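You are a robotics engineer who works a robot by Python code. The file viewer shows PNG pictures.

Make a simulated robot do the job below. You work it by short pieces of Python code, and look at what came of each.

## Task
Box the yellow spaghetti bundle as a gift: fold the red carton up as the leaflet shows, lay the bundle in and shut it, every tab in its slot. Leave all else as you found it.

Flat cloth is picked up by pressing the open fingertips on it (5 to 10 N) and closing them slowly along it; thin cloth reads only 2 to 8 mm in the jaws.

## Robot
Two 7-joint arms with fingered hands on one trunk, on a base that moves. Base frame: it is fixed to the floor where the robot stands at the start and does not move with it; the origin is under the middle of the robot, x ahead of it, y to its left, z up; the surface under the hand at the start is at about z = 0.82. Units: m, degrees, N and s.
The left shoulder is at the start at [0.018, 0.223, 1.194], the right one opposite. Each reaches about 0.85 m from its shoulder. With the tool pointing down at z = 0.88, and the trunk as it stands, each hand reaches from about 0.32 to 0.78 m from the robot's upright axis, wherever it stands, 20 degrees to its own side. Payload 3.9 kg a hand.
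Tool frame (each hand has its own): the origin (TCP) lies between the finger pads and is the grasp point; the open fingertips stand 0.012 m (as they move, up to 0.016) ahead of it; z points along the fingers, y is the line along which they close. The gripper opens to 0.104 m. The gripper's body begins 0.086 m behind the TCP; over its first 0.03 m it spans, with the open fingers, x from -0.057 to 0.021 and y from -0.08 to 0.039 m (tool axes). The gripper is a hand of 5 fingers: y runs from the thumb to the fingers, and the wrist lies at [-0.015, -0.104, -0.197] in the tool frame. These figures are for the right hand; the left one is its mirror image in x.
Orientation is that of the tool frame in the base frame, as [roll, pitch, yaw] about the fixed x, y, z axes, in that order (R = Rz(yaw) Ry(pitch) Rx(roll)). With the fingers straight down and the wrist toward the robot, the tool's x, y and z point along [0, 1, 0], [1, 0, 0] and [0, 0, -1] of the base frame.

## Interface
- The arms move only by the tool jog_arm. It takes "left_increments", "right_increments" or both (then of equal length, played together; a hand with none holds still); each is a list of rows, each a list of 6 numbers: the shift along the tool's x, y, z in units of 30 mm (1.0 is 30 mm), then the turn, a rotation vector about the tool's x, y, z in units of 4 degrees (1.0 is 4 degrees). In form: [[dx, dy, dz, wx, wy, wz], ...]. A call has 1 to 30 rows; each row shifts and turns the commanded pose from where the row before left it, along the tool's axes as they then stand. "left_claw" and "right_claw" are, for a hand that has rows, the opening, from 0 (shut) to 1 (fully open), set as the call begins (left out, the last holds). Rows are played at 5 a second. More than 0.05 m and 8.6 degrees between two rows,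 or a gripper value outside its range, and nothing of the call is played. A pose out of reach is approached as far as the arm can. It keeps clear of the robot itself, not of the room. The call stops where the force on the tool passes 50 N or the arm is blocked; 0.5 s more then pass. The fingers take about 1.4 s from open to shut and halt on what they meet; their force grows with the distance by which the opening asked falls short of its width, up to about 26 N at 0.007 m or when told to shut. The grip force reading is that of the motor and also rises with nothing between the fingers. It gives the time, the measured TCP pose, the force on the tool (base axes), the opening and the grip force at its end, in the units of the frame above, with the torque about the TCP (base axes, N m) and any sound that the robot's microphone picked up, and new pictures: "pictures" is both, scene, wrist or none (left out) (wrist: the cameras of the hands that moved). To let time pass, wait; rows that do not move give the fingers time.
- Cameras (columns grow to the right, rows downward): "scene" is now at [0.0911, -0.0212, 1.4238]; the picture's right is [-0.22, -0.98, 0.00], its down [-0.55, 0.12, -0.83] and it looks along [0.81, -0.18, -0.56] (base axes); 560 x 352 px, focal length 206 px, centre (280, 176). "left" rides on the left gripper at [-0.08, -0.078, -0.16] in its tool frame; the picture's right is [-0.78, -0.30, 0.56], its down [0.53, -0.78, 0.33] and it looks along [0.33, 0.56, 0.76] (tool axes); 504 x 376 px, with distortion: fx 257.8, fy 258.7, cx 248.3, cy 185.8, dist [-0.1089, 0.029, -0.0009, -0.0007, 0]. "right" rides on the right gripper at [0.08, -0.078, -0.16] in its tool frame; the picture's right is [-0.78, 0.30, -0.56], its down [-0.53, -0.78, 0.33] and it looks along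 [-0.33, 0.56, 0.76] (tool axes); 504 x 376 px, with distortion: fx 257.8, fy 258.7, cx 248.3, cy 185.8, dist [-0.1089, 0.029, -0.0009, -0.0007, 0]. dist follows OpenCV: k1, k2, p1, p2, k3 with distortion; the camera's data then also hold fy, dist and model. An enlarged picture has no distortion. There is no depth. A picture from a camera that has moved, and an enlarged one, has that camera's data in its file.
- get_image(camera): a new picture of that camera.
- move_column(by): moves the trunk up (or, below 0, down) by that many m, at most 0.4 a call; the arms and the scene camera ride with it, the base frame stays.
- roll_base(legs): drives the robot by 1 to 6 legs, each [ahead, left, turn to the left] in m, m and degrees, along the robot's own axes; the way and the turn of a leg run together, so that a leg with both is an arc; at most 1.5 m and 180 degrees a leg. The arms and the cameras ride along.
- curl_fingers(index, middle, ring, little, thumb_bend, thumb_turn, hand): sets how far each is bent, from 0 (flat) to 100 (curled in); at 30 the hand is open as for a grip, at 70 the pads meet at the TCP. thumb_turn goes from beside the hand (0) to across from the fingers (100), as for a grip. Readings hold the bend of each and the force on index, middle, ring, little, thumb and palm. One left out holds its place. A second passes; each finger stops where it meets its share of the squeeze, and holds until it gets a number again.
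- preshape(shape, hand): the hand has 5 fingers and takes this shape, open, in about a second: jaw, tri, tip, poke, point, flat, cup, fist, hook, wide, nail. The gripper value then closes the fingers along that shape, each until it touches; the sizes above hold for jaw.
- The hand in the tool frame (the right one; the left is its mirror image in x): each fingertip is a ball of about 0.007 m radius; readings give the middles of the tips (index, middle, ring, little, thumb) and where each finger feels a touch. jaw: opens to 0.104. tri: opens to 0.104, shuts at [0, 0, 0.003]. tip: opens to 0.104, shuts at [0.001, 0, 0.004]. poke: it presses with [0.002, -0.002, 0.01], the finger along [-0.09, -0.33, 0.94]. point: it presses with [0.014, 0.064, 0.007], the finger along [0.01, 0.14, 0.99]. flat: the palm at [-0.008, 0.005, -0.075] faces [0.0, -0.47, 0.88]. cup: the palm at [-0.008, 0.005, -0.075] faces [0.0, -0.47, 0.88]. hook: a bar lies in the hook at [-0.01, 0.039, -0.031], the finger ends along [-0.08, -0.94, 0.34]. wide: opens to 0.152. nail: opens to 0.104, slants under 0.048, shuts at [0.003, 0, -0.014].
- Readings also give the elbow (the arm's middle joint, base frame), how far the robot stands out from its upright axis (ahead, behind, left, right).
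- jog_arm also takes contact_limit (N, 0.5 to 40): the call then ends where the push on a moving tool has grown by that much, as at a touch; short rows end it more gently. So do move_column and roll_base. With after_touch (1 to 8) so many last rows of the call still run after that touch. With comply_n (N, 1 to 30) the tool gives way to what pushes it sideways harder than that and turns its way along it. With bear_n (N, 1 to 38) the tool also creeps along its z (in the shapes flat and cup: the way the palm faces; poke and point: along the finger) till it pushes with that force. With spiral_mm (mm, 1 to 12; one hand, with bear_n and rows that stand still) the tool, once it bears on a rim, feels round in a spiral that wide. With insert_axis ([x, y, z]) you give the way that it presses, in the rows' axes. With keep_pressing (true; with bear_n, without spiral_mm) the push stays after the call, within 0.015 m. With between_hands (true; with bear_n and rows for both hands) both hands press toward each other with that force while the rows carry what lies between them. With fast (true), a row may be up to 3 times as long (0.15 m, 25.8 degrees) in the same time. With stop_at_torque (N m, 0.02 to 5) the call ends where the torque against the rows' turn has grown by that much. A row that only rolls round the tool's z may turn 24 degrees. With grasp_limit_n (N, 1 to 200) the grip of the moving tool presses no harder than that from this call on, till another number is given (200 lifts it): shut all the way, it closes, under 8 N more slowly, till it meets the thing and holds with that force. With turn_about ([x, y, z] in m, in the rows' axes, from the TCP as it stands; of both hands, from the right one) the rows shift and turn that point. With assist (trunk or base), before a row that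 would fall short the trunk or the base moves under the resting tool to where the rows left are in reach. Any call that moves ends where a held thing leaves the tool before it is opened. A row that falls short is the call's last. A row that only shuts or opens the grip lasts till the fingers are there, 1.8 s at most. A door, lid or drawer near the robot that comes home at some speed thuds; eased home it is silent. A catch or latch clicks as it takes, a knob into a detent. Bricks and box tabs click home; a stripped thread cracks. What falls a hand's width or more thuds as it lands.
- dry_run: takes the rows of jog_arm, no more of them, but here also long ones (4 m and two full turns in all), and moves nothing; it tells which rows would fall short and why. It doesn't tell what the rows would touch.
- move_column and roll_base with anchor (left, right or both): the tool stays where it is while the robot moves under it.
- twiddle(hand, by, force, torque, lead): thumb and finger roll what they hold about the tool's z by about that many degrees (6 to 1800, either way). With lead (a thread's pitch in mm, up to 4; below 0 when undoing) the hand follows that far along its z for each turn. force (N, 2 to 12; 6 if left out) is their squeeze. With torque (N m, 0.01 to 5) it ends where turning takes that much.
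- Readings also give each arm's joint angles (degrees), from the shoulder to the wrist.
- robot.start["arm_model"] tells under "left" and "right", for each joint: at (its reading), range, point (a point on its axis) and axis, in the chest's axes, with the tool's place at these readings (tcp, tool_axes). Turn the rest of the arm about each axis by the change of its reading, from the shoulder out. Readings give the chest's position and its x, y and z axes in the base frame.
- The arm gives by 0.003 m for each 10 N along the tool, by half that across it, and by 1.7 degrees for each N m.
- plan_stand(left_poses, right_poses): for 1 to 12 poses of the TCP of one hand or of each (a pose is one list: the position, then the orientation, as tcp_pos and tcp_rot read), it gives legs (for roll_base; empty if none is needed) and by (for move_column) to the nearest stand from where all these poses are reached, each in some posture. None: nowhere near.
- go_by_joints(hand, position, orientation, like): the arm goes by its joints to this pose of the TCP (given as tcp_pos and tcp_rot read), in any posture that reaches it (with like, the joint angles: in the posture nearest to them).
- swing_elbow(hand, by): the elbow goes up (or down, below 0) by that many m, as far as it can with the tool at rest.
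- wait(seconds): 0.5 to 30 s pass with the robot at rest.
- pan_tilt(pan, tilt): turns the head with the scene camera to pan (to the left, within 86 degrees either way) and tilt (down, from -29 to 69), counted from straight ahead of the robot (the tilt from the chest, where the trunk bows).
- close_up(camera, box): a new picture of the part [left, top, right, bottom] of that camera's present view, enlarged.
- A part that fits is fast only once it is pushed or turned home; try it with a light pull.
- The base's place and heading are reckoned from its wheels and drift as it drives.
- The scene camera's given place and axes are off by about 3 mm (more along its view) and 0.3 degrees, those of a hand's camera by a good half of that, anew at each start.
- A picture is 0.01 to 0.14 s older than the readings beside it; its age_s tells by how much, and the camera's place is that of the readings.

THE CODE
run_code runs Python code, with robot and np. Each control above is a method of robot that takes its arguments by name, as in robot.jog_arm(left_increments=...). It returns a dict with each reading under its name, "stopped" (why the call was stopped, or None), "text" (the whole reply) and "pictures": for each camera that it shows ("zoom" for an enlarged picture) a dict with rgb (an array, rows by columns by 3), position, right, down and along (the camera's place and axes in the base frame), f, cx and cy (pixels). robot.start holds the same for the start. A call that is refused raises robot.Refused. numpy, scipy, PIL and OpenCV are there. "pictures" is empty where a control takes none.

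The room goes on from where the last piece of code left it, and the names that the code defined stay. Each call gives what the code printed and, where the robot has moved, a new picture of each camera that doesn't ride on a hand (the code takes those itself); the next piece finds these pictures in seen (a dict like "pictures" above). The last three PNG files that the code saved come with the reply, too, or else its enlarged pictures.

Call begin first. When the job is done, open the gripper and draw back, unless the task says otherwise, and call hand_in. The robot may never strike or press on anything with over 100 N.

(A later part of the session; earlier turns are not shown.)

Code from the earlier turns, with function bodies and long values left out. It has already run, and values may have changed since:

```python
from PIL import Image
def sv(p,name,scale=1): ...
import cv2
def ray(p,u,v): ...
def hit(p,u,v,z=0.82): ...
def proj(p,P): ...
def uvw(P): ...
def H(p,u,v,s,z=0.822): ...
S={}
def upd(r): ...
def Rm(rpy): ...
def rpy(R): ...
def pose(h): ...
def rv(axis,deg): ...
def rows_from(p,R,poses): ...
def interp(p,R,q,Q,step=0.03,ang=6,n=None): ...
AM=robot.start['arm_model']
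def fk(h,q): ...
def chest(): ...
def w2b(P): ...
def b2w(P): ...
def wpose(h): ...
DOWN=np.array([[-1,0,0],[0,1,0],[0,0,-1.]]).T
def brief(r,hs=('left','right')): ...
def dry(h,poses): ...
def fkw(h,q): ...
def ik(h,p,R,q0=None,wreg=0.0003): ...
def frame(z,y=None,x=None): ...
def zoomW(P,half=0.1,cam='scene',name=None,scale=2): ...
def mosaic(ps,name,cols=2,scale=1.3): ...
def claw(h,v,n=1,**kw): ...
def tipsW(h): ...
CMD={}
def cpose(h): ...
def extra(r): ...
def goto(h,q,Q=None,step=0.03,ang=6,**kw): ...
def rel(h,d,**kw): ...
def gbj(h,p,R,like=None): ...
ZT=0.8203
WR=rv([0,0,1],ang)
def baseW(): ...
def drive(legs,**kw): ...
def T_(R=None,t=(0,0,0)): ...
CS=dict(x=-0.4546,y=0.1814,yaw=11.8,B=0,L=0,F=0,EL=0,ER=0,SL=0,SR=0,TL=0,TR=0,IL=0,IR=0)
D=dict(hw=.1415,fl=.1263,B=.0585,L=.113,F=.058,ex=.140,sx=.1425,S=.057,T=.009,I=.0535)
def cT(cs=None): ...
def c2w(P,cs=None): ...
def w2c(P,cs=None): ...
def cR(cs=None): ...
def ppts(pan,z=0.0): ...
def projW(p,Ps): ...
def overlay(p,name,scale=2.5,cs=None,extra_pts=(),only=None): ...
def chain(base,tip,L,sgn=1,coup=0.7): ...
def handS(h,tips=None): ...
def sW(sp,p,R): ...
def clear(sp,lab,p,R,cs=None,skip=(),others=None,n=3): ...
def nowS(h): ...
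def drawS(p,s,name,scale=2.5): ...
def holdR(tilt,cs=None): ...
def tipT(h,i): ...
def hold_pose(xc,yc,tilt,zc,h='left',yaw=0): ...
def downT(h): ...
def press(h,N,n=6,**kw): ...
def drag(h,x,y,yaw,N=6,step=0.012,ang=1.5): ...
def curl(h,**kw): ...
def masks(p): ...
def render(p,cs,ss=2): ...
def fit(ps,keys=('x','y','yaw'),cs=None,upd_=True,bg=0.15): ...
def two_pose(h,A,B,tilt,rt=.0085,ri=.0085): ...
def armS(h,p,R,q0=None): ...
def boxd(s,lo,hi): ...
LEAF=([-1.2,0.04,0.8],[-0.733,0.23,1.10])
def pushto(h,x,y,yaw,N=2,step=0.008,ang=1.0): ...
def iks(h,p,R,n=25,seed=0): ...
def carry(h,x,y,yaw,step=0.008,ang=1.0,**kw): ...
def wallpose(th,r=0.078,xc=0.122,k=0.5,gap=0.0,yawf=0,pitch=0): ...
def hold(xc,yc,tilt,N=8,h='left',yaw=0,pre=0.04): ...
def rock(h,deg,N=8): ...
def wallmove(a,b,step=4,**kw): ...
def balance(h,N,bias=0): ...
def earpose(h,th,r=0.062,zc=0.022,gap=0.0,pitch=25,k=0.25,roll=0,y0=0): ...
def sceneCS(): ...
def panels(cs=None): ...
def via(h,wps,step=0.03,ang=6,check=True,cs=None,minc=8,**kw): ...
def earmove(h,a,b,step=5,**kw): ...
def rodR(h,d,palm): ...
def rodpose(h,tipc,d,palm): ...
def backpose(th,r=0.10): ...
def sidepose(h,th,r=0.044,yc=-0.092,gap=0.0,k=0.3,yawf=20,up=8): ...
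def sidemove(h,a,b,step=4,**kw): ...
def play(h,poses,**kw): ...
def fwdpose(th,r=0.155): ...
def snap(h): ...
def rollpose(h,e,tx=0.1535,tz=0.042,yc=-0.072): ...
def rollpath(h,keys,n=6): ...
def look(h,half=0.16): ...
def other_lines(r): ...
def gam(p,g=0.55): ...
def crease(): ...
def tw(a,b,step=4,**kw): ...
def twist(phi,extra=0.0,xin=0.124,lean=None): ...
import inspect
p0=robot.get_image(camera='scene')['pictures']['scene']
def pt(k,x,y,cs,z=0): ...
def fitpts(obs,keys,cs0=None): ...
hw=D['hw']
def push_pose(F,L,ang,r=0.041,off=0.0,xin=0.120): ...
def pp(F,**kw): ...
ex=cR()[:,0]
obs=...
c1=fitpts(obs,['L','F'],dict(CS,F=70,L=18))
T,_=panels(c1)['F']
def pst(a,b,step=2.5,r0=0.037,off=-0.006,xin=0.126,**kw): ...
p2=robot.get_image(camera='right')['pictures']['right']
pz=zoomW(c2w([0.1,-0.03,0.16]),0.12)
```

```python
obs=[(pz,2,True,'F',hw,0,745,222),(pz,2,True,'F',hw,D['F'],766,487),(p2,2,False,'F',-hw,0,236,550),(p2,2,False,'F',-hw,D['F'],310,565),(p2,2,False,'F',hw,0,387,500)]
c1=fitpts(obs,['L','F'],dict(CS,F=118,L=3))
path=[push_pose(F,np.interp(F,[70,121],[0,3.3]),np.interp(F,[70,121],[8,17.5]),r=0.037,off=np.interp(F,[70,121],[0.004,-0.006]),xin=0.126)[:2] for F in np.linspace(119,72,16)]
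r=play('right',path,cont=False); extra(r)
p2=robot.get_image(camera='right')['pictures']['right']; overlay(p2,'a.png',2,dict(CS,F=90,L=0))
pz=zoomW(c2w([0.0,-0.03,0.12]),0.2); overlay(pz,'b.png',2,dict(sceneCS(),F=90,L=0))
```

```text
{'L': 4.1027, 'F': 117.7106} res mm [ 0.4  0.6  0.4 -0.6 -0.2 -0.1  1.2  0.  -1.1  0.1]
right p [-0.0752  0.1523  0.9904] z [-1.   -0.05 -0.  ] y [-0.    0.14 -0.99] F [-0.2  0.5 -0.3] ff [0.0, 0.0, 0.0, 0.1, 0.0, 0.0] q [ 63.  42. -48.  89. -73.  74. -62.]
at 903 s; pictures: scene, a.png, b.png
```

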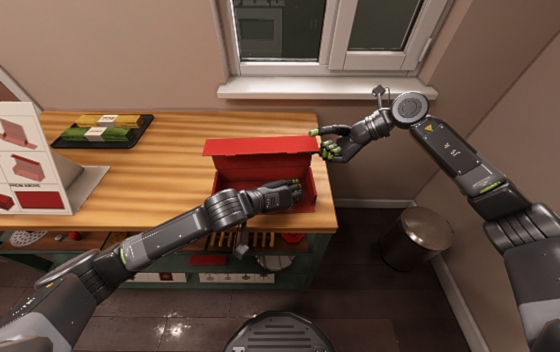

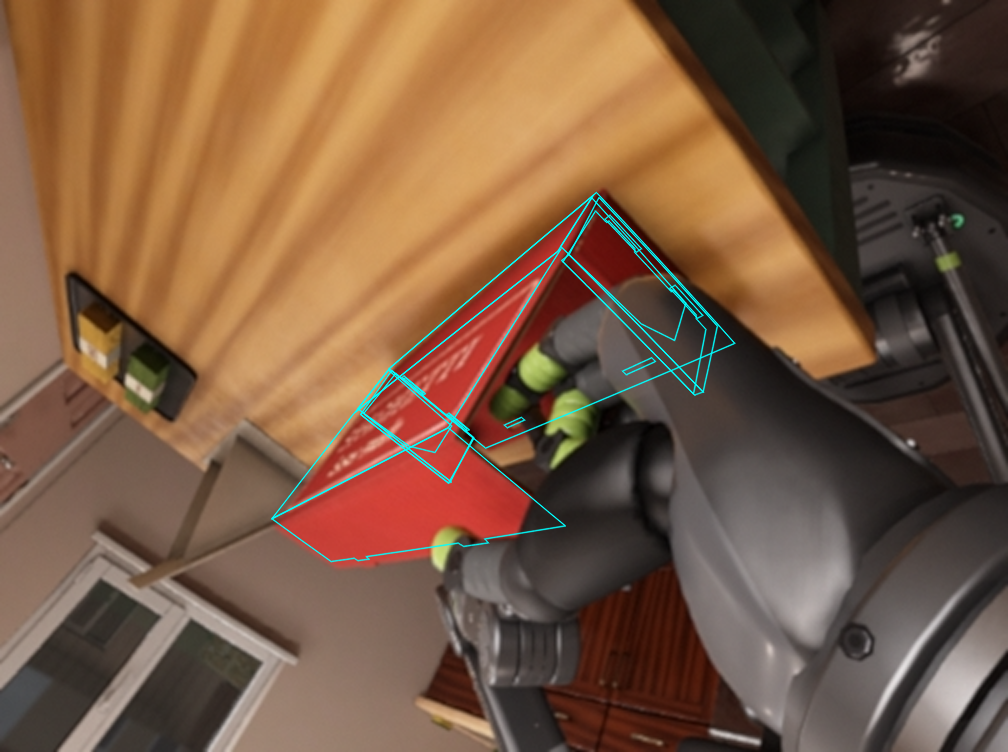

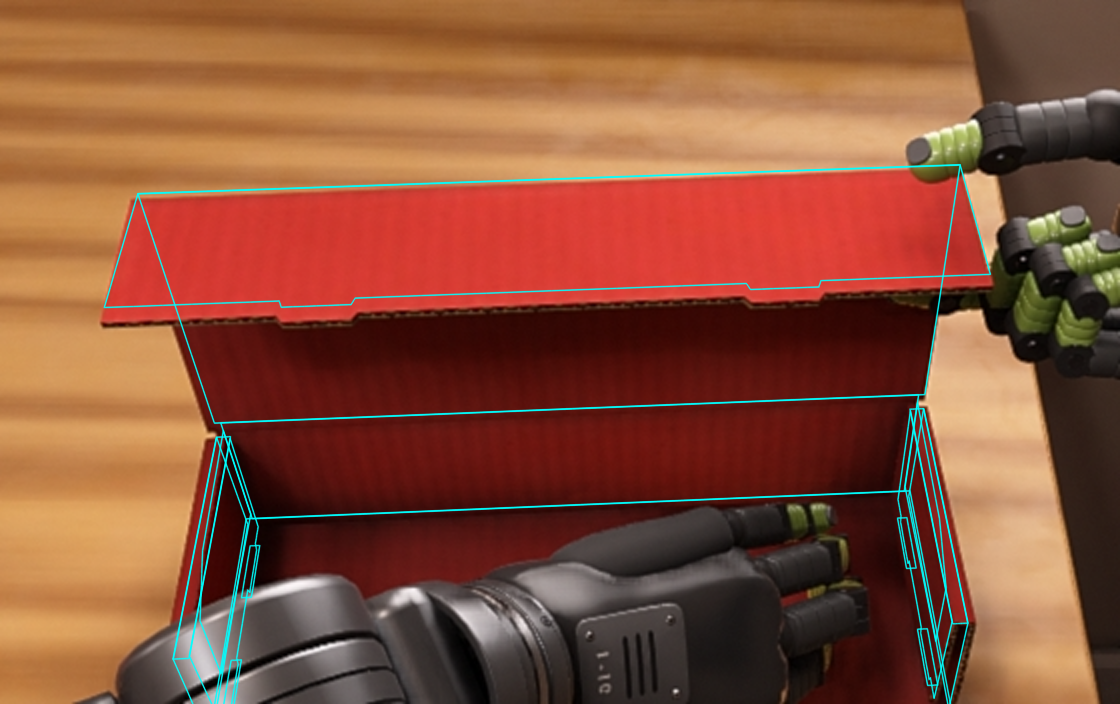

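```python
obs=[(pz,2,True,'F',-hw,0,133,200),(pz,2,True,'F',-hw,D['F'],102,324),(pz,2,True,'F',hw,D['F'],993,289),(p2,2,False,'F',-hw,0,271,521),(p2,2,False,'F',-hw,D['F'],332,565)]
c1=fitpts(obs,['L','F'],dict(CS,F=90,L=3)); CS.update(L=c1['L'],F=c1['F'])
rel('right',ex*0.07,step=0.015)
p2=robot.get_image(camera='right')['pictures']['right']; overlay(p2,'a.png',2)
CMD.pop('left',None)
p,R=wpose('left')
goto('left',p+[0,0,0.02],R,step=0.005)
via('left',[(p+[-0.04,-0.12,0.06],R)],step=0.02,minc=5)
pz=zoomW(c2w([0.0,-0.05,0.05]),0.19); sv(pz,'b.png',2)
```

```text
{'L': 1.9038, 'F': 90.348} res mm [ 0.4 -1.1  0.  -2.2 -0.4 -1.8  2.4  1.3  2.3 -1.8]
right p [-0.0043  0.155   0.9906] z [-1.   -0.05 -0.  ] y [-0.    0.14 -0.99] F [ 0.7  0.8 -0.4] ff [0.0, 0.0, 0.0, 0.0, 0.1, 0.1] q [ 62.  47. -44.  84. -68.  80. -70.]
left p [-0.1626  0.0936  0.8425] z [-0.01  0.7  -0.71] y [1.   0.05 0.03] F [ 0.7 -0.5  0.9] ff [0.0, 0.1, 0.0, 0.0, 0.0, 0.0] q [ 43.  32. -60. 121.  26. -57. -27.]
min clear (13.4, 'floor', 'index3') at 0 / 7
left hand would fall short: row 6, 7 (row 6: joint 4 at its end (1 is at the shoulder); short by 0.005 m and 0.0 degrees; the last pose is in reach with the trunk moved by 0.05 m; with assist the robot looks for a place from which the rows are in reach)
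left fingertips at the last pose, as now bent (base frame): [[1.228, -0.718, 0.888], [1.232, -0.706, 0.899], [1.235, -0.697, 0.915], [1.229, -0.699, 0.938], [1.117, -0.681, 0.887]]
Traceback (most recent call last):
  File "code124", line 8, in <module>
    via('left',[(p+[-0.04,-0.12,0.06],R)],step=0.02,minc=5)
    ~~~^^^^^^^^^^^^^^^^^^^^^^^^^^^^^^^^^^^^^^^^^^^^^^^^^^^^
  File "code59", line 12, in via
    if 'would fall short' in t: print(t); raise RuntimeError('short')
                                          ^^^^^^^^^^^^^^^^^^^^^^^^^^^
RuntimeError: short
at 909 s; pictures: scene, a.png
```

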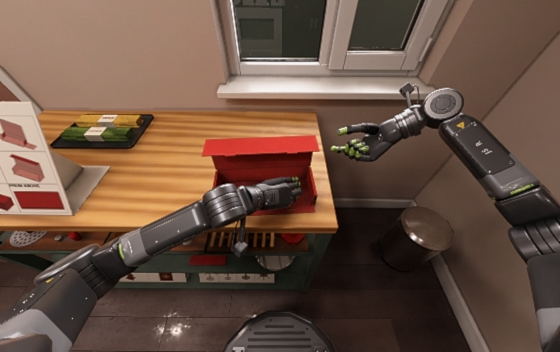

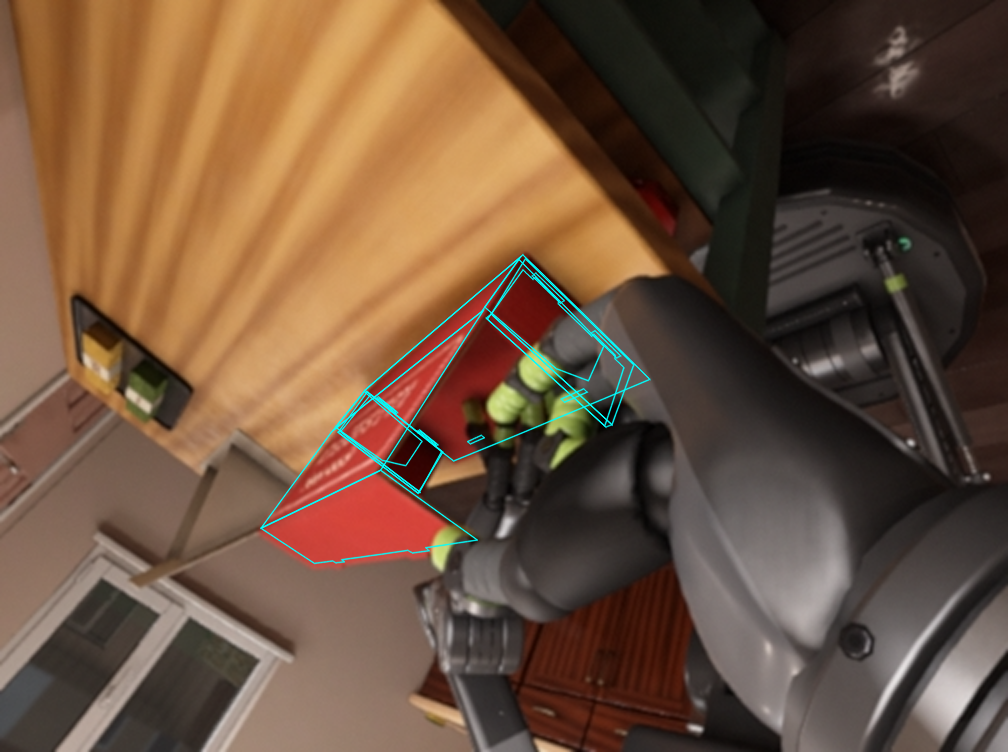

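```python
p,R=cpose('left')
via('left',[(p+[-0.02,-0.07,0.03],R),(p+[-0.08,-0.09,0.09],R),(p+[-0.28,-0.07,0.11],R)],step=0.025,minc=5)
pz=zoomW(c2w([0.0,-0.05,0.05]),0.19); sv(pz,'a.png',2)
zl=zoomW(c2w([-0.125,-0.06,0.02]),0.09); zr=zoomW(c2w([0.125,-0.06,0.02]),0.09)
Image.fromarray(np.vstack([cv2.resize(gam(z['rgb']) if False else (255*(z['rgb']/255.)**0.6).astype(np.uint8),None,fx=1.7,fy=1.7,interpolation=cv2.INTER_CUBIC) for z in (zl,)])).save('b.png')
Image.fromarray(cv2.resize((255*(zr['rgb']/255.)**0.6).astype(np.uint8),None,fx=1.7,fy=1.7,interpolation=cv2.INTER_CUBIC)).save('c.png')
```

```text
min clear (13.6, 'floor', 'index3') at 0 / 17
left hand would fall short: row 7, 8, 9 (row 7: joint 4 at its end (1 is at the shoulder); short by 0.012 m and 0.0 degrees; another posture of the arm reaches the last pose; with assist the robot looks for a place from which the rows are in reach)
left fingertips at the last pose, as now bent (base frame): [[1.017, -0.59, 0.948], [1.022, -0.578, 0.959], [1.025, -0.569, 0.974], [1.02, -0.57, 0.998], [0.906, -0.553, 0.949]]
Traceback (most recent call last):
  File "code125", line 2, in <module>
    via('left',[(p+[-0.02,-0.07,0.03],R),(p+[-0.08,-0.09,0.09],R),(p+[-0.28,-0.07,0.11],R)],step=0.025,minc=5)
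    ~~~^^^^^^^^^^^^^^^^^^^^^^^^^^^^^^^^^^^^^^^^^^^^^^^^^^^^^^^^^^^^^^^^^^^^^^^^^^^^^^^^^^^^^^^^^^^^^^^^^^^^^^^
  File "code59", line 12, in via
    if 'would fall short' in t: print(t); raise RuntimeError('short')
                                          ^^^^^^^^^^^^^^^^^^^^^^^^^^^
RuntimeError: short
at 909 s; pictures: scene
```

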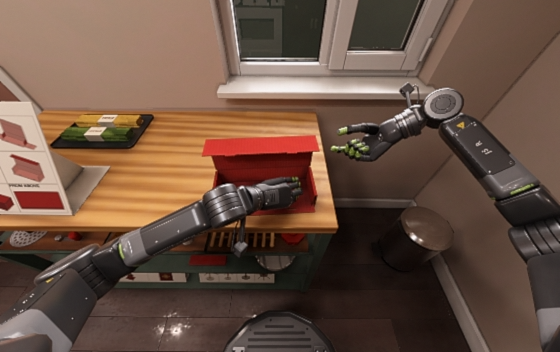

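```python
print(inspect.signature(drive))
r=drive([[-0.14,0,0]]); print(baseW()); brief(r); extra(r)
CMD.clear()
p,R=cpose('left')
via('left',[(p+[0,0.0,0.04],R),(p+[-0.28,0.06,0.09],R)],step=0.03,minc=5)
pz=zoomW(c2w([0.0,-0.05,0.05]),0.19); sv(pz,'a.png',2)
def bright(z,name,s=1.7,g=0.6): Image.fromarray(cv2.resize((255*(z['rgb']/255.)**g).astype(np.uint8),None,fx=s,fy=s,interpolation=cv2.INTER_CUBIC)).save(name)
zl=zoomW(c2w([-0.125,-0.06,0.02]),0.10); zr=zoomW(c2w([0.125,-0.06,0.02]),0.10)
bright(zl,'b.png'); bright(zr,'c.png')
```

```text
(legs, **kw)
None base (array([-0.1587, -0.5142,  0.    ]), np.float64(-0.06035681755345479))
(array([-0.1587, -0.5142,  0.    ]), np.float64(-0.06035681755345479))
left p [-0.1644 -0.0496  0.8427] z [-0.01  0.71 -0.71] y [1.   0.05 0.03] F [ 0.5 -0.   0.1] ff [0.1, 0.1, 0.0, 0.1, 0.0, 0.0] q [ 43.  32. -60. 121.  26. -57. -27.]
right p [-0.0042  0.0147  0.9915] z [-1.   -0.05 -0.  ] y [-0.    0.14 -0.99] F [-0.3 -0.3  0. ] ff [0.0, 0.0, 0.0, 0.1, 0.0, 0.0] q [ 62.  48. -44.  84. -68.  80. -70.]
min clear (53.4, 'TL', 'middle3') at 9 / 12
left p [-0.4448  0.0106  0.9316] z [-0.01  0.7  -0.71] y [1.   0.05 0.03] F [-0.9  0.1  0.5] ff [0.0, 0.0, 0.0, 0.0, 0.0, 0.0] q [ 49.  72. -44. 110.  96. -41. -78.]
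at 914 s; pictures: scene, a.png, b.png, c.png
```

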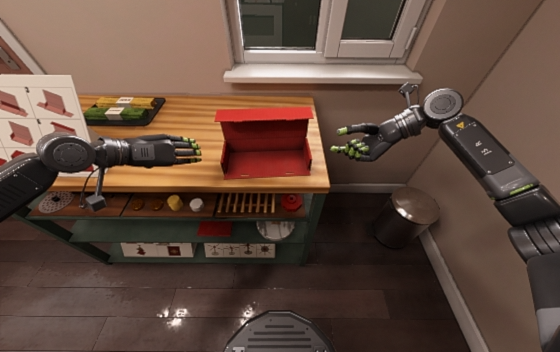

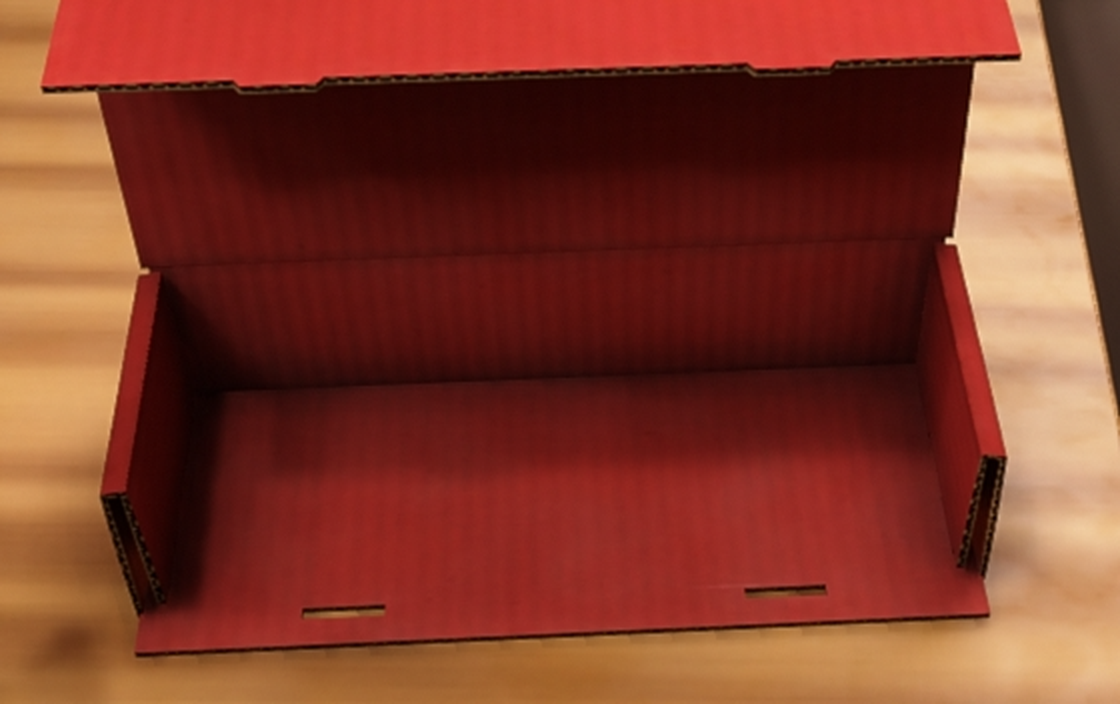

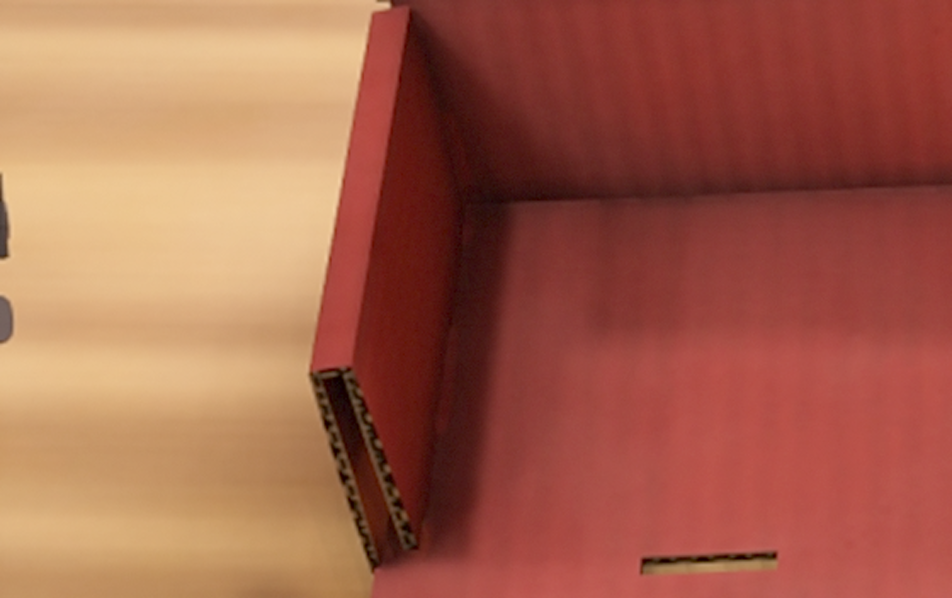

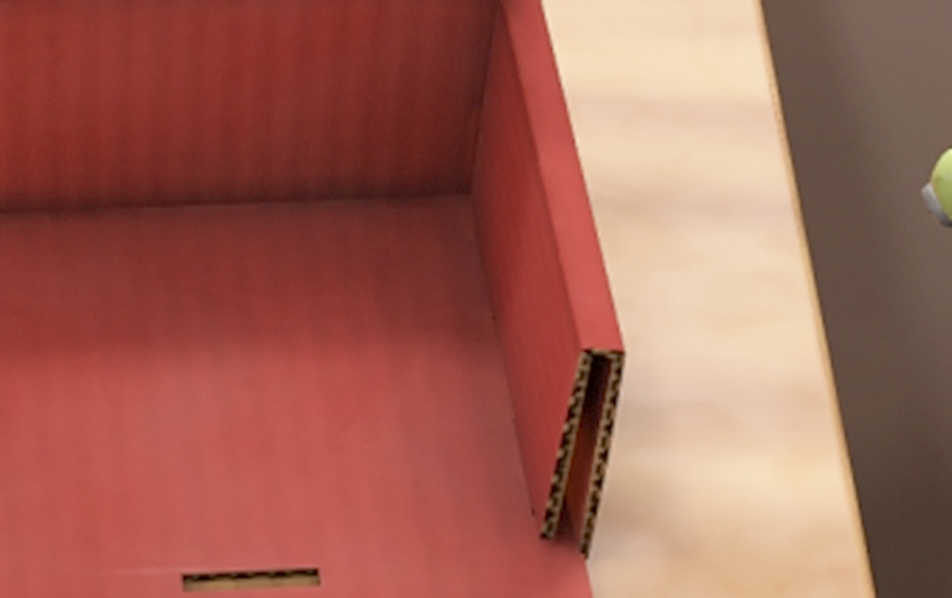

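```python
print(LEAF)
print(other_lines(r) if 'other_lines' in globals() else '')
z=zoomW([-0.87,0.44,0.84],0.22); sv(z,'a.png',2)
```

```text
([-1.2, 0.04, 0.8], [-0.733, 0.23, 1.1])
[]
None
at 914 s; pictures: a.png
```

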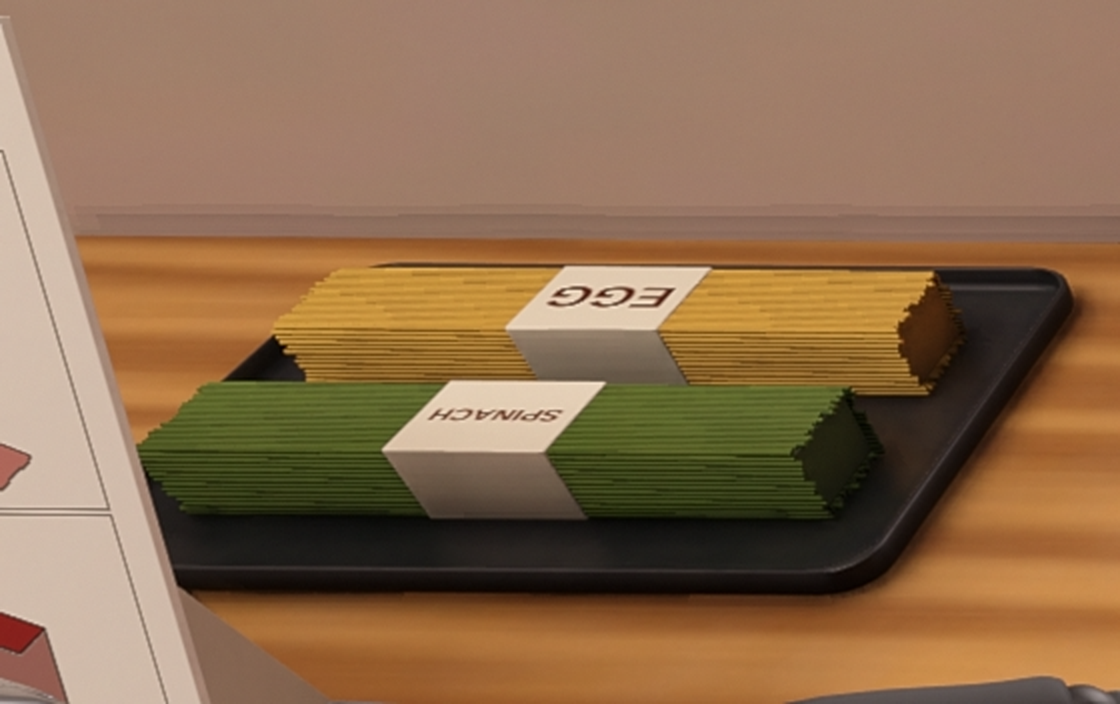

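```python
zA=z
def hitY(p,u,v,s,Y):
    o,d=ray(p,(u+0.5)/s-0.5,(v+0.5)/s-0.5); o=b2w(o); d=WR.T@d; return o+d*(Y-o[1])/d[1]
def HW(p,u,v,s,z): return b2w(H(p,u,v,s,z))
zb=ZT+0.003
a=HW(z,432,518,2,zb); b=HW(z,588,518,2,zb); print('green band bottom',a,b)
t=hitY(z,383,451,2,a[1]); t2=hitY(z,545,451,2,a[1]); print('top front',t,t2)
zt=t[2]
print('top back',HW(z,450,381,2,zt),HW(z,606,381,2,zt))
print('green ends',HW(z,138,450,2,zt),HW(z,800,453,2,zt),HW(z,205,382,2,zt),HW(z,848,386,2,zt))
print('yellow band',[HW(z,u,v,2,zt) for u,v in[(505,329),(656,330),(566,266),(712,267)]])
print('yellow ends',[HW(z,u,v,2,zt) for u,v in[(273,328),(901,331),(335,269),(936,272)]], HW(z,927,395,2,zb))
print('tray',[HW(z,u,v,2,ZT+0.008) for u,v in[(200,580),(830,580),(895,545),(1073,300),(1040,268),(390,265)]])
print({k:S[k] for k in S if 'chest' in k or 'stand' in k or 'trunk' in k or 'elbow' in k or 'head' in k})
```

```text
green band bottom [-0.8856  0.3547  0.8233] [-0.8268  0.3545  0.8233]
top front [-0.8855  0.3547  0.852 ] [-0.826   0.3547  0.852 ]
top back [-0.886  0.402  0.852] [-0.8265  0.4019  0.852 ]
green ends [-0.976   0.3556  0.852 ] [-0.7315  0.353   0.852 ] [-0.9789  0.4015  0.852 ] [-0.7328  0.3982  0.852 ]
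yellow band [array([-0.8843,  0.4394,  0.852 ]), array([-0.8248,  0.4385,  0.852 ]), array([-0.8844,  0.4876,  0.852 ]), array([-0.825 ,  0.4867,  0.852 ])]
yellow ends [array([-0.9755,  0.4404,  0.852 ]), array([-0.7287,  0.4376,  0.852 ]), array([-0.9766,  0.4854,  0.852 ]), array([-0.7327,  0.4825,  0.852 ])] [-0.7326  0.439   0.8233]
tray [array([-0.9419,  0.3088,  0.8283]), array([-0.7134,  0.3083,  0.8283]), array([-0.6986,  0.3298,  0.8283]), array([-0.6948,  0.503 ,  0.8283]), array([-0.7181,  0.5291,  0.8283]), array([-0.9953,  0.5323,  0.8283])]
{'left_elbow': [0.5953, -0.8778, 1.0558], 'right_elbow': [1.5625, -1.0966, 1.0151], 'trunk travel left (down, up)': [-0.245, 0.146], 'robot x, y, heading': [1.0527, -1.1709, 70.5], 'stands out': [0.563, 0.396, 0.605, 0.532], 'chest position': [1.0514, -1.1739, 1.1288], 'chest axes': [[0.3336, 0.9394, -0.0793], [-0.9423, 0.3347, -0.0004], [0.0262, 0.0748, 0.9969]], 'head pan, tilt': [-0.1, 45.0]}
at 914 s; pictures: none, as the robot has not moved
```

```python
BC=np.array([-0.854,0.466,0.838])
def virt(bx,by,hd,dz=0):
    # returns functions mapping a world pose to the equivalent pose with the base as it stands now, and back
    b0,h0=baseW(); Rz=rv([0,0,1],h0-hd); b1=np.array([bx,by,dz])
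    return (lambda p,R:(b0+Rz@(np.array(p)-b1),Rz@R)),(lambda p:(np.atleast_2d(p)-b0)@Rz+b1)
print(DOWN, AM['right']['range'])
def evalstand(h,bx,by,hd,dz,tilt=5,lift=0):
    f,g=virt(bx,by,hd,dz); Q=rv([1,0,0],tilt)@DOWN
    p,R=f(BC+[0,0,lift],Q); q,e,ea,pts=ik(h,p,R,[50,35,-30,60,30,-10,0]); pw=g(pts)
    s=np.array([np.r_[pw[3]+(pw[5]-pw[3])*t,0.05] for t in np.linspace(0,1,9)]+[np.r_[pw[1]+(pw[3]-pw[1])*t,0.06] for t in np.linspace(0,1,7)])
    return q,e,boxd(s,*LEAF),pw
for h in('right','left'):
  for dz in(0.0,0.12):
    for hd in((0,25,45,65) if h=='right' else (0,-25,-45)):
        for bx in(-0.55,-0.65,-0.75,-0.85,-0.95):
            q,e,c,pw=evalstand(h,bx,-0.33,hd,dz)
            if e<0.02: print(h,dz,hd,bx,np.round(q),round(e*1000,1),round(c*1000),np.round(pw[3],2),np.round(pw[1],2))
```

```text
[[-1.  0.  0.]
 [ 0.  1.  0.]
 [ 0.  0. -1.]] [[-66.0, 170.0], [-23.0, 147.0], [-147.0, 147.0], [2.0, 144.0], [-164.0, 164.0], [-115.0, 115.0], [-172.0, 172.0]]
right 0.0 0 -0.95 [ 83.  -6. -65.   8.  48. -38.  21.] 15.2 -50 [-0.78  0.03  1.07] [-0.73 -0.29  1.13]
right 0.0 25 -0.75 [ 80.  10. -65.  28.  33. -56.  50.] 0.1 -50 [-0.66  0.1   1.05] [-0.56 -0.2   1.13]
right 0.0 25 -0.85 [ 73.  30. -63.  52.  35. -61.  50.] 0.0 -50 [-0.65  0.11  1.03] [-0.66 -0.2   1.13]
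right 0.0 25 -0.95 [ 69.  43. -60.  61.  40. -59.  46.] 0.0 -50 [-0.67  0.09  1.03] [-0.76 -0.2   1.13]
right 0.0 45 -0.55 [ 83.   8. -52.   8.  18. -52.  57.] 13.6 -41 [-0.63  0.1   1.07] [-0.42 -0.15  1.13]
right 0.0 45 -0.65 [ 75.  32. -63.  46.  30. -67.  63.] 0.0 -26 [-0.6   0.16  1.04] [-0.52 -0.15  1.13]
right 0.0 45 -0.75 [ 70.  51. -66.  67.  36. -68.  66.] 0.0 -19 [-0.59  0.17  1.04] [-0.62 -0.15  1.13]
right 0.0 45 -0.85 [ 61.  65. -61.  77.  40. -63.  64.] 0.0 -29 [-0.61  0.15  1.05] [-0.72 -0.15  1.13]
right 0.0 45 -0.95 [ 45.  78. -49.  82.  46. -55.  60.] 0.0 -47 [-0.64  0.12  1.07] [-0.82 -0.15  1.13]
right 0.0 65 -0.55 [ 72.  50. -65.  51.  35. -70.  72.] 0.0 -5 [-0.58  0.19  1.05] [-0.49 -0.11  1.13]
right 0.0 65 -0.65 [ 63.  69. -64.  72.  40. -70.  77.] 0.0 4 [-0.57  0.21  1.06] [-0.59 -0.11  1.13]
right 0.0 65 -0.75 [ 38.  84. -47.  85.  44. -62.  79.] 0.0 -5 [-0.59  0.2   1.1 ] [-0.69 -0.11  1.13]
right 0.0 65 -0.85 [ 34. 102. -60.  90.  51. -44.  87.] 0.0 -22 [-0.64  0.17  1.17] [-0.79 -0.11  1.13]
right 0.0 65 -0.95 [-13.  45.  58.  90.  26. -76.  23.] 0.0 -60 [-0.73  0.08  0.91] [-0.89 -0.11  1.13]
right 0.12 25 -0.75 [ 72.   2. -61.   8.  25. -36.  51.] 14.2 -50 [-0.7   0.07  1.13] [-0.56 -0.2   1.25]
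right 0.12 25 -0.85 [ 65.  20. -56.  32.  26. -45.  48.] 0.0 -50 [-0.7   0.09  1.1 ] [-0.66 -0.2   1.25]
right 0.12 25 -0.95 [ 57.  33. -48.  46.  29. -46.  41.] 0.0 -50 [-0.71  0.08  1.08] [-0.76 -0.2   1.25]
right 0.12 45 -0.65 [ 68.  19. -52.  20.  18. -48.  61.] 0.2 -48 [-0.66  0.12  1.11] [-0.52 -0.15  1.25]
right 0.12 45 -0.75 [ 53.  39. -47.  52.  20. -57.  63.] 0.0 -40 [-0.63  0.14  1.08] [-0.62 -0.15  1.25]
right 0.12 45 -0.85 [ 43.  54. -45.  65.  27. -53.  63.] 0.0 -42 [-0.64  0.13  1.09] [-0.72 -0.15  1.25]
right 0.12 45 -0.95 [ 29.  65. -36.  70.  34. -46.  60.] 0.0 -50 [-0.67  0.11  1.12] [-0.82 -0.15  1.25]
right 0.12 65 -0.55 [ 58.  35. -34.  31.  10. -56.  65.] 0.0 -35 [-0.62  0.14  1.09] [-0.49 -0.11  1.25]
right 0.12 65 -0.65 [ 43.  56. -44.  59.  26. -60.  76.] 0.0 -14 [-0.6   0.18  1.1 ] [-0.59 -0.11  1.25]
right 0.12 65 -0.75 [ 19.  68. -29.  73.  29. -56.  79.] 0.0 -16 [-0.61  0.18  1.13] [-0.69 -0.11  1.25]
right 0.12 65 -0.85 [  9.  87. -45.  79.  36. -38.  98.] 0.0 -7 [-0.67  0.19  1.22] [-0.79 -0.11  1.25]
right 0.12 65 -0.95 [ 26.  96. -79.  79.  26. -22. 118.] 0.0 6 [-0.75  0.18  1.26] [-0.89 -0.11  1.25]
left 0.0 0 -0.55 [ 83.  11. -53.   8.  58. -38.  -7.] 13.0 -50 [-0.82  0.03  1.07] [-0.77 -0.29  1.13]
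left 0.0 0 -0.65 [ 83.   3. -59.   8.  54. -39.   7.] 8.9 -50 [-0.87  0.03  1.07] [-0.87 -0.29  1.13]
left 0.0 0 -0.75 [ 83.  -6. -64.   8.  48. -39.  21.] 14.3 -50 [-0.92  0.03  1.07] [-0.97 -0.29  1.13]
left 0.0 -25 -0.55 [ 58.  61. -47.  58.  57. -49.  20.] 0.0 -60 [-0.93  0.05  1.03] [-0.74 -0.2   1.13]
left 0.0 -25 -0.65 [ 64.  55. -55.  64.  47. -54.  36.] 0.0 -60 [-1.    0.07  1.03] [-0.84 -0.2   1.13]
left 0.0 -25 -0.75 [ 69.  45. -60.  62.  40. -59.  46.] 0.0 -60 [-1.04  0.09  1.03] [-0.94 -0.2   1.13]
left 0.0 -25 -0.85 [ 73.  31. -63.  53.  35. -62.  51.] 0.0 -60 [-1.06  0.11  1.03] [-1.04 -0.2   1.13]
left 0.0 -25 -0.95 [ 79.  13. -65.  31.  33. -58.  51.] 0.0 -60 [-1.05  0.11  1.05] [-1.14 -0.2   1.13]
left 0.0 -45 -0.55 [ -6.  59.  41.  72.  45. -62.   9.] 0.0 -60 [-0.89  0.05  0.97] [-0.68 -0.15  1.13]
left 0.0 -45 -0.65 [ -5.  69.  19.  80.  45. -58.  35.] 0.0 -60 [-1.    0.07  1.01] [-0.78 -0.15  1.13]
left 0.0 -45 -0.75 [ 44.  79. -48.  82.  47. -54.  60.] 0.0 -60 [-1.07  0.12  1.08] [-0.88 -0.15  1.13]
left 0.0 -45 -0.85 [ 61.  67. -60.  79.  41. -63.  65.] 0.0 -60 [-1.1   0.15  1.05] [-0.98 -0.15  1.13]
left 0.0 -45 -0.95 [ 70.  52. -66.  68.  37. -68.  67.] 0.0 -60 [-1.12  0.17  1.04] [-1.08 -0.15  1.13]
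left 0.12 -25 -0.55 [ 47.  47. -29.  41.  49. -39.   8.] 0.0 -60 [-0.88  0.05  1.09] [-0.74 -0.2   1.25]
left 0.12 -25 -0.65 [ 51.  43. -42.  49.  38. -42.  30.] 0.0 -60 [-0.95  0.06  1.09] [-0.84 -0.2   1.25]
left 0.12 -25 -0.75 [ 56.  34. -48.  47.  29. -46.  41.] 0.0 -60 [-1.    0.08  1.08] [-0.94 -0.2   1.25]
left 0.12 -25 -0.85 [ 64.  21. -56.  35.  25. -46.  49.] 0.0 -60 [-1.02  0.09  1.1 ] [-1.04 -0.2   1.25]
left 0.12 -25 -0.95 [ 72.   2. -59.   8.  24. -36.  51.] 11.4 -50 [-1.    0.07  1.13] [-1.14 -0.2   1.25]
left 0.12 -45 -0.55 [ 11.  84. -46.  59.  75. -14.  39.] 0.0 -38 [-0.9  0.1  1.2] [-0.68 -0.15  1.25]
left 0.12 -45 -0.65 [ 16.  77. -36.  68.  46. -31.  59.] 0.0 -50 [-0.98  0.1   1.17] [-0.78 -0.15  1.25]
left 0.12 -45 -0.75 [ 27.  66. -35.  71.  34. -45.  60.] 0.0 -50 [-1.04  0.11  1.12] [-0.88 -0.15  1.25]
left 0.12 -45 -0.85 [ 42.  55. -44.  66.  27. -53.  64.] 0.0 -60 [-1.07  0.13  1.1 ] [-0.98 -0.15  1.25]
left 0.12 -45 -0.95 [ 52.  41. -47.  55.  21. -57.  63.] 0.0 -60 [-1.08  0.14  1.08] [-1.08 -0.15  1.25]
at 914 s; pictures: none, as the robot has not moved
```

```python
def rayW(p,u,v,s):
    o,d=ray(p,(u+0.5)/s-0.5,(v+0.5)/s-0.5); d=WR.T@d; return b2w(o),d/np.linalg.norm(d)
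def tri(rs):
    A=sum(np.eye(3)-np.outer(d,d) for o,d in rs); b=sum((np.eye(3)-np.outer(d,d))@o for o,d in rs); P=np.linalg.solve(A,b)
    return P,[round(float(np.linalg.norm(np.cross(P-o,d)))*1000,1) for o,d in rs]
print('bottom right',HW(p0,145,428,2,ZT),'plate',HW(p0,220,333,2,ZT))
print('top',tri([rayW(p0,66,203,2),rayW(zA,6,15,2),rayW(p2,134,581,2)]))
def leafd(s):
    # slanted sheet + strut as a triangular prism
    A=np.array([LB[1],ZT]); B=np.array([LT[1],LT[2]]); C=np.array([0.24,ZT]); out=[]
    for x in s:
        q=x[1:3]; d=[]
        for a,b in((A,B),(B,C)):
            t=np.clip((q-a)@(b-a)/((b-a)@(b-a)),0,1); d.append(np.linalg.norm(q-a-t*(b-a)))
        ins=np.cross(np.r_[B-A,0],np.r_[q-A,0])[2]<0 and np.cross(np.r_[C-B,0],np.r_[q-B,0])[2]<0
        d=0 if ins else min(d); dx=max(0,x[0]-LB[0]); out.append(np.hypot(d,dx)-x[3])
    return min(out)
LB=HW(p0,145,428,2,ZT); LT=tri([rayW(p0,66,203,2),rayW(zA,6,15,2),rayW(p2,134,581,2)])[0]
def gQ(a,tilt=0): return rv([1,0,0],tilt)@rv([0,1,0],a)@DOWN
def evalstand(h,bx,by,hd,dz,a,tilt=3,lift=0,q0=[50,35,-30,60,30,-10,0],P=None):
    f,g=virt(bx,by,hd,dz); Q=gQ(a,tilt)
    p,R=f((BC if P is None else P)+[0,0,lift],Q); q,e,ea,pts=ik(h,p,R,q0); pw=g(pts)
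    s=np.array([np.r_[pw[3]+(pw[5]-pw[3])*t,0.05] for t in np.linspace(0,1,9)]+[np.r_[pw[1]+(pw[3]-pw[1])*t,0.06] for t in np.linspace(0,1,7)])
    return q,e,leafd(s),pw
print(gQ(30)[:,2])
for a in(0,12,25,40):
  for dz in(0.0,0.12):
    res=[]
    for hd in(25,45,60,75):
        for bx in(-0.45,-0.55,-0.65,-0.75,-0.85):
            q,e,c,pw=evalstand('right',bx,-0.34,hd,dz,a)
            if e<0.001 and q[3]>35: res.append((round(c*1000),hd,bx,np.round(q),np.round(pw[3],2)))
    res.sort(key=lambda t:-t[0]); print('a',a,'dz',dz)
    for t in res[:4]: print('   ',t)
```

```text
bottom right [-0.7486  0.0393  0.8203] plate [-0.7411  0.2253  0.8203]
top (array([-0.7472,  0.1969,  1.0794]), [1.5, 2.1, 3.5])
[-0.5    0.    -0.866]
a 0 dz 0.0
    (37, 75, -0.65, array([ 42.,  84., -49.,  76.,  48., -64.,  79.]), array([-0.58,  0.21,  1.1 ]))
    (33, 75, -0.55, array([ 66.,  67., -63.,  58.,  43., -69.,  73.]), array([-0.58,  0.2 ,  1.06]))
    (30, 75, -0.75, array([ 32., 102., -61.,  85.,  57., -46.,  87.]), array([-0.63,  0.19,  1.18]))
    (26, 60, -0.65, array([ 69.,  59., -66.,  62.,  41., -69.,  70.]), array([-0.58,  0.19,  1.06]))
a 0 dz 0.12
    (55, 75, -0.85, array([ 23.,  98., -80.,  78.,  37., -24., 117.]), array([-0.74,  0.2 ,  1.27]))
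    (43, 75, -0.75, array([ 10.,  88., -48.,  74.,  45., -39.,  98.]), array([-0.66,  0.2 ,  1.22]))
    (29, 75, -0.65, array([ 25.,  70., -35.,  63.,  36., -55.,  80.]), array([-0.6 ,  0.19,  1.14]))
    (16, 75, -0.55, array([ 49.,  54., -44.,  42.,  29., -57.,  71.]), array([-0.61,  0.17,  1.11]))
a 12 dz 0.0
    (53, 75, -0.55, array([ 51.,  72., -50.,  66.,  44., -60.,  80.]), array([-0.54,  0.2 ,  1.06]))
    (45, 60, -0.65, array([ 59.,  64., -55.,  69.,  42., -60.,  74.]), array([-0.55,  0.19,  1.04]))
    (43, 75, -0.65, array([ -7.,  71.,  16.,  80.,  39., -63.,  71.]), array([-0.55,  0.18,  1.02]))
    (40, 60, -0.75, array([ 38.,  79., -42.,  80.,  48., -53.,  75.]), array([-0.56,  0.17,  1.07]))
a 12 dz 0.12
    (59, 75, -0.85, array([-33., 103., -47.,  76., 146.,  17.,  32.]), array([-0.79,  0.21,  1.29]))
    (49, 75, -0.75, array([ 17.,  92., -64.,  75.,  35., -23., 120.]), array([-0.65,  0.2 ,  1.24]))
    (29, 75, -0.55, array([ 31.,  49.,  -8.,  51.,  18., -53.,  66.]), array([-0.57,  0.15,  1.06]))
    (26, 60, -0.65, array([ 40.,  48., -28.,  55.,  24., -51.,  66.]), array([-0.58,  0.15,  1.07]))
a 25 dz 0.0
    (65, 75, -0.55, array([ 21.,  67.,  -9.,  71.,  38., -53.,  78.]), array([-0.5 ,  0.19,  1.01]))
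    (61, 75, -0.45, array([ 51.,  54., -27.,  51.,  29., -53.,  73.]), array([-0.51,  0.17,  1.  ]))
    (60, 60, -0.65, array([ 40.,  64., -31.,  73.,  41., -51.,  75.]), array([-0.51,  0.17,  1.01]))
    (59, 60, -0.55, array([ 57.,  48., -38.,  56.,  33., -53.,  72.]), array([-0.52,  0.17,  1.  ]))
a 25 dz 0.12
    (48, 75, -0.85, array([ -0.,  97., -76.,  72., 116.,  23.,  61.]), array([-0.75,  0.2 ,  1.27]))
    (39, 60, -0.55, array([ 50.,  34., -19.,  36.,  20., -37.,  61.]), array([-0.56,  0.13,  1.07]))
    (37, 75, -0.55, array([ 23.,  42.,  16.,  56.,  17., -45.,  56.]), array([-0.56,  0.12,  1.02]))
    (36, 60, -0.65, array([ 29.,  43.,  -6.,  58.,  26., -43.,  58.]), array([-0.56,  0.12,  1.04]))
a 40 dz 0.0
    (70, 60, -0.55, array([ 42.,  42.,  -9.,  61.,  30., -45.,  63.]), array([-0.5 ,  0.14,  0.94]))
    (69, 60, -0.65, array([ 22.,  53.,   0.,  74.,  41., -44.,  63.]), array([-0.51,  0.14,  0.95]))
    (69, 75, -0.55, array([ 12.,  49.,  23.,  73.,  33., -48.,  62.]), array([-0.51,  0.14,  0.92]))
    (68, 45, -0.55, array([ 67.,  27., -43.,  36.,  41., -33.,  62.]), array([-0.51,  0.13,  1.  ]))
a 40 dz 0.12
    (66, 75, -0.75, array([-47.,  70.,  15.,  68., 110.,   4.,  36.]), array([-0.58,  0.16,  1.17]))
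    (64, 60, -0.55, array([ 43.,  35., -12.,  39.,  34., -25.,  54.]), array([-0.54,  0.12,  1.05]))
    (59, 75, -0.55, array([ 17.,  39.,  24.,  56.,  31., -33.,  47.]), array([-0.54,  0.11,  1.01]))
    (58, 60, -0.65, array([ 23.,  41.,   3.,  56.,  42., -30.,  47.]), array([-0.55,  0.11,  1.02]))
at 914 s; pictures: none, as the robot has not moved
```

```python
r=upd(robot.move_column(by=0.13)); CMD.clear(); print(r['stopped'],S['chest position'],S['chest axes'],S['trunk travel left (down, up)'])
r=drive([[-0.10,0,0]]); brief(r)
ps=[]
for pan,tilt in((80,55),(0,69),(-80,55)):
    r=upd(robot.pan_tilt(pan=pan,tilt=tilt)); ps.append(r['pictures']['scene'])
mosaic(ps,'a.png',2,1.4)
r=upd(robot.pan_tilt(pan=0,tilt=45))
print(S['stands out'])
```

```text
None [1.044, -1.196, 1.261] [[0.3347, 0.9423, -0.0032], [-0.9423, 0.3347, -0.0003], [0.0007, 0.0031, 1.0]] [-0.375, 0.016]
None base (array([-0.1585, -0.6102,  0.    ]), np.float64(-0.36035681755345195))
left p [-0.4437 -0.0863  1.0613] z [-0.01  0.7  -0.71] y [1.   0.05 0.03] F [-0.9 -0.1 -0.7] ff [0.0, 0.0, 0.1, 0.0, 0.0, 0.1] q [ 36.  62. -29. 105.  90. -51. -79.]
right p [-0.0058 -0.0817  1.1212] z [-1.   -0.05 -0.01] y [-0.    0.13 -0.99] F [-0.5  0.5 -0.6] ff [0.0, 0.1, 0.0, 0.1, 0.1, 0.0] q [ 59.  43. -43.  78. -70.  82. -72.]
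[0.563, 0.315, 0.586, 0.515]
at 926 s; pictures: scene, a.png
```

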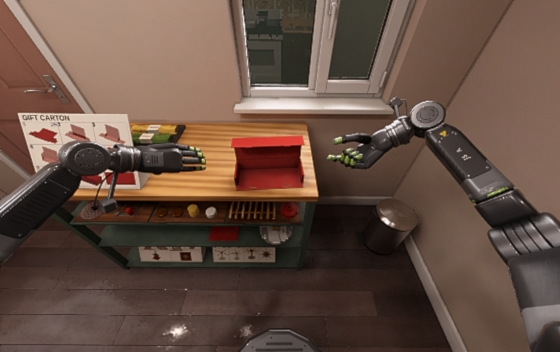

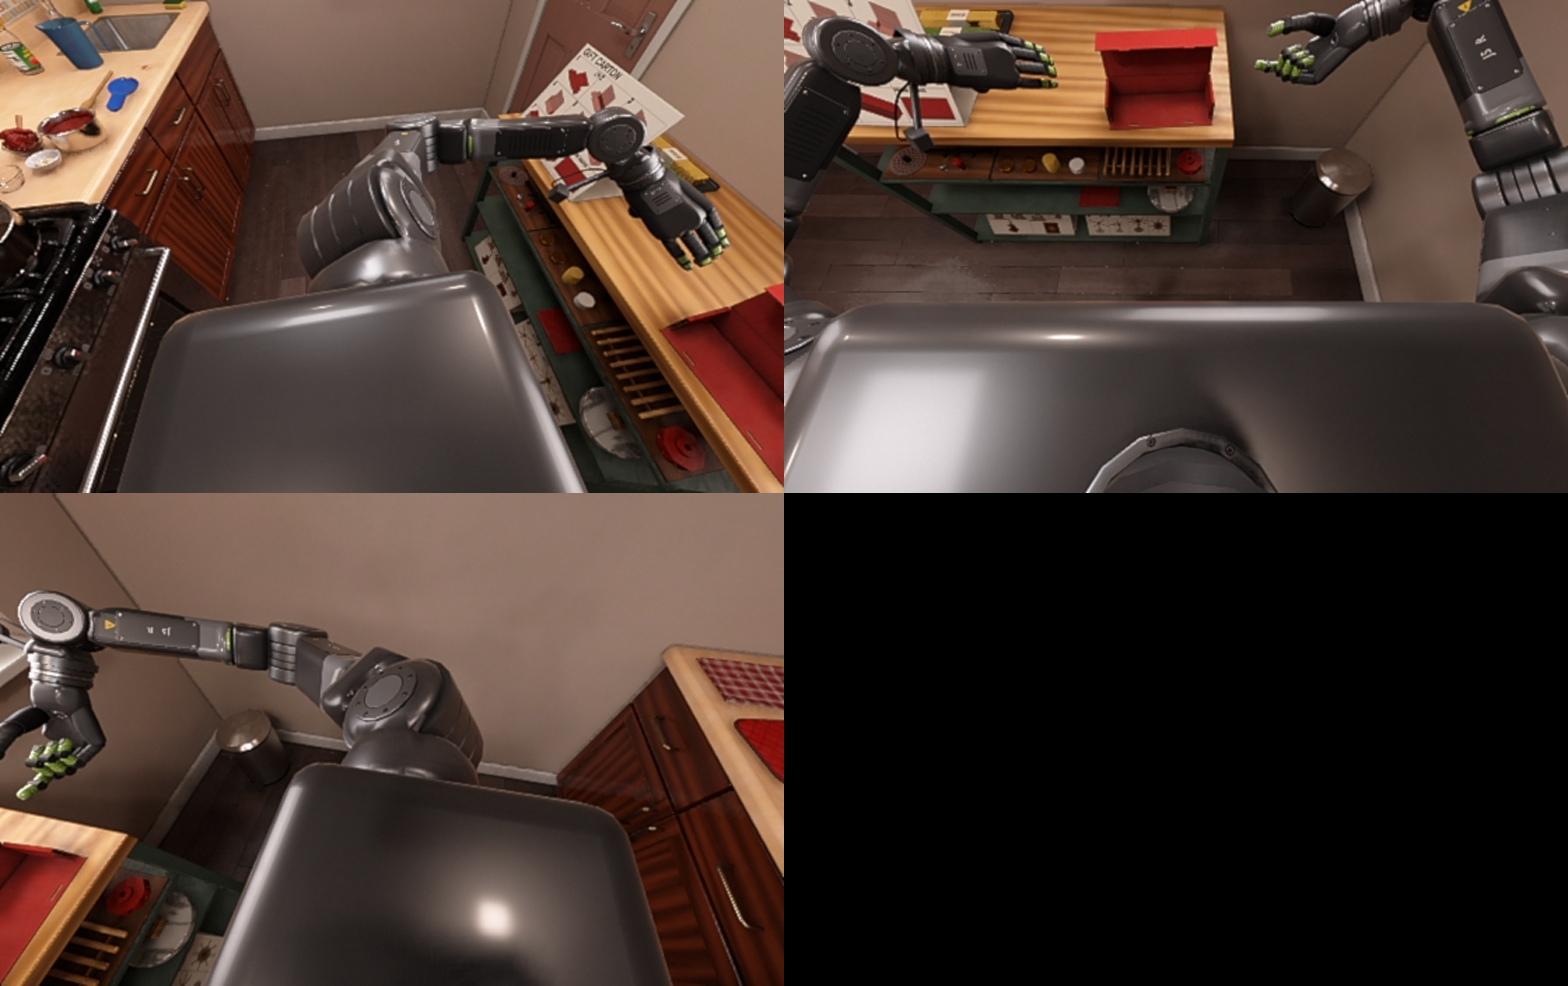

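```python
QL=rv([1,0,0],35)@DOWN
print('left'); o=iks('left',np.array([-0.37,-0.14,1.03]),QL,n=10)
print('right'); o2=iks('right',np.array([0.06,-0.14,1.08]),QL,n=10)
```

```text
left
   [  9.  35. -22. 133.  -6. -65.  43.] elbow [-0.566 -0.539  0.994]
right
   [ 27.  53. -36. 136.   3. -71.  60.] elbow [ 0.317 -0.493  1.083]
at 926 s; pictures: none, as the robot has not moved
```

```python
via('left',[(np.array([-0.37,-0.10,1.02]),QL)],step=0.03,ang=6)
print(b2w(S['left_elbow']))
p,R=cpose('right')
via('right',[(p+[0.02,-0.04,0.03],R)],step=0.03)
r=gbj('right',np.array([0.06,-0.11,1.10]),QL,like=[27,53,-36,130,3,-71,60])
r=upd(robot.preshape(shape='jaw',hand='right')); print(S['right_fingertips'],S['stands out'],b2w(S['right_elbow']))
```

```text
min clear (151.9, 'F', 'index3') at 14 / 15
left p [-0.3715 -0.1006  1.0193] z [-0.    0.57 -0.82] y [0.   0.82 0.57] F [-0.9  0.3 -0.3] ff [0.1, 0.0, 0.0, 0.1, 0.0, 0.0] q [  8.  16.  -9. 124.  -1. -60.  18.]
[-0.4676 -0.5352  0.9507]
min clear (236.9, 'F', 'index2') at 0 / 2
right p [ 0.0164 -0.1246  1.1511] z [-1.   -0.05 -0.  ] y [-0.    0.13 -0.99] F [ 0.9 -0.1 -0.1] ff [0.0, 0.1, 0.0, 0.1, 0.0, 0.0] q [ 57.  51. -40.  88. -66.  83. -67.]
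right p [ 0.059 -0.109  1.099] z [-0.    0.58 -0.82] y [-0.    0.82  0.58] F [-0.4  0.3  0. ] ff [0.1, 0.0, 0.0, 0.0, 0.0, 0.0] q [ 34.  50. -36. 131.   7. -72.  56.]
[[0.0045, 0.0562, 0.003], [-0.0105, 0.0534, 0.0045], [-0.0277, 0.0509, 0.0022], [-0.0439, 0.0468, -0.0143], [-0.0001, -0.0595, 0.0017]] [0.569, 0.315, 0.37, 0.542] [ 0.307  -0.4661  1.0846]
at 937 s; pictures: scene
```

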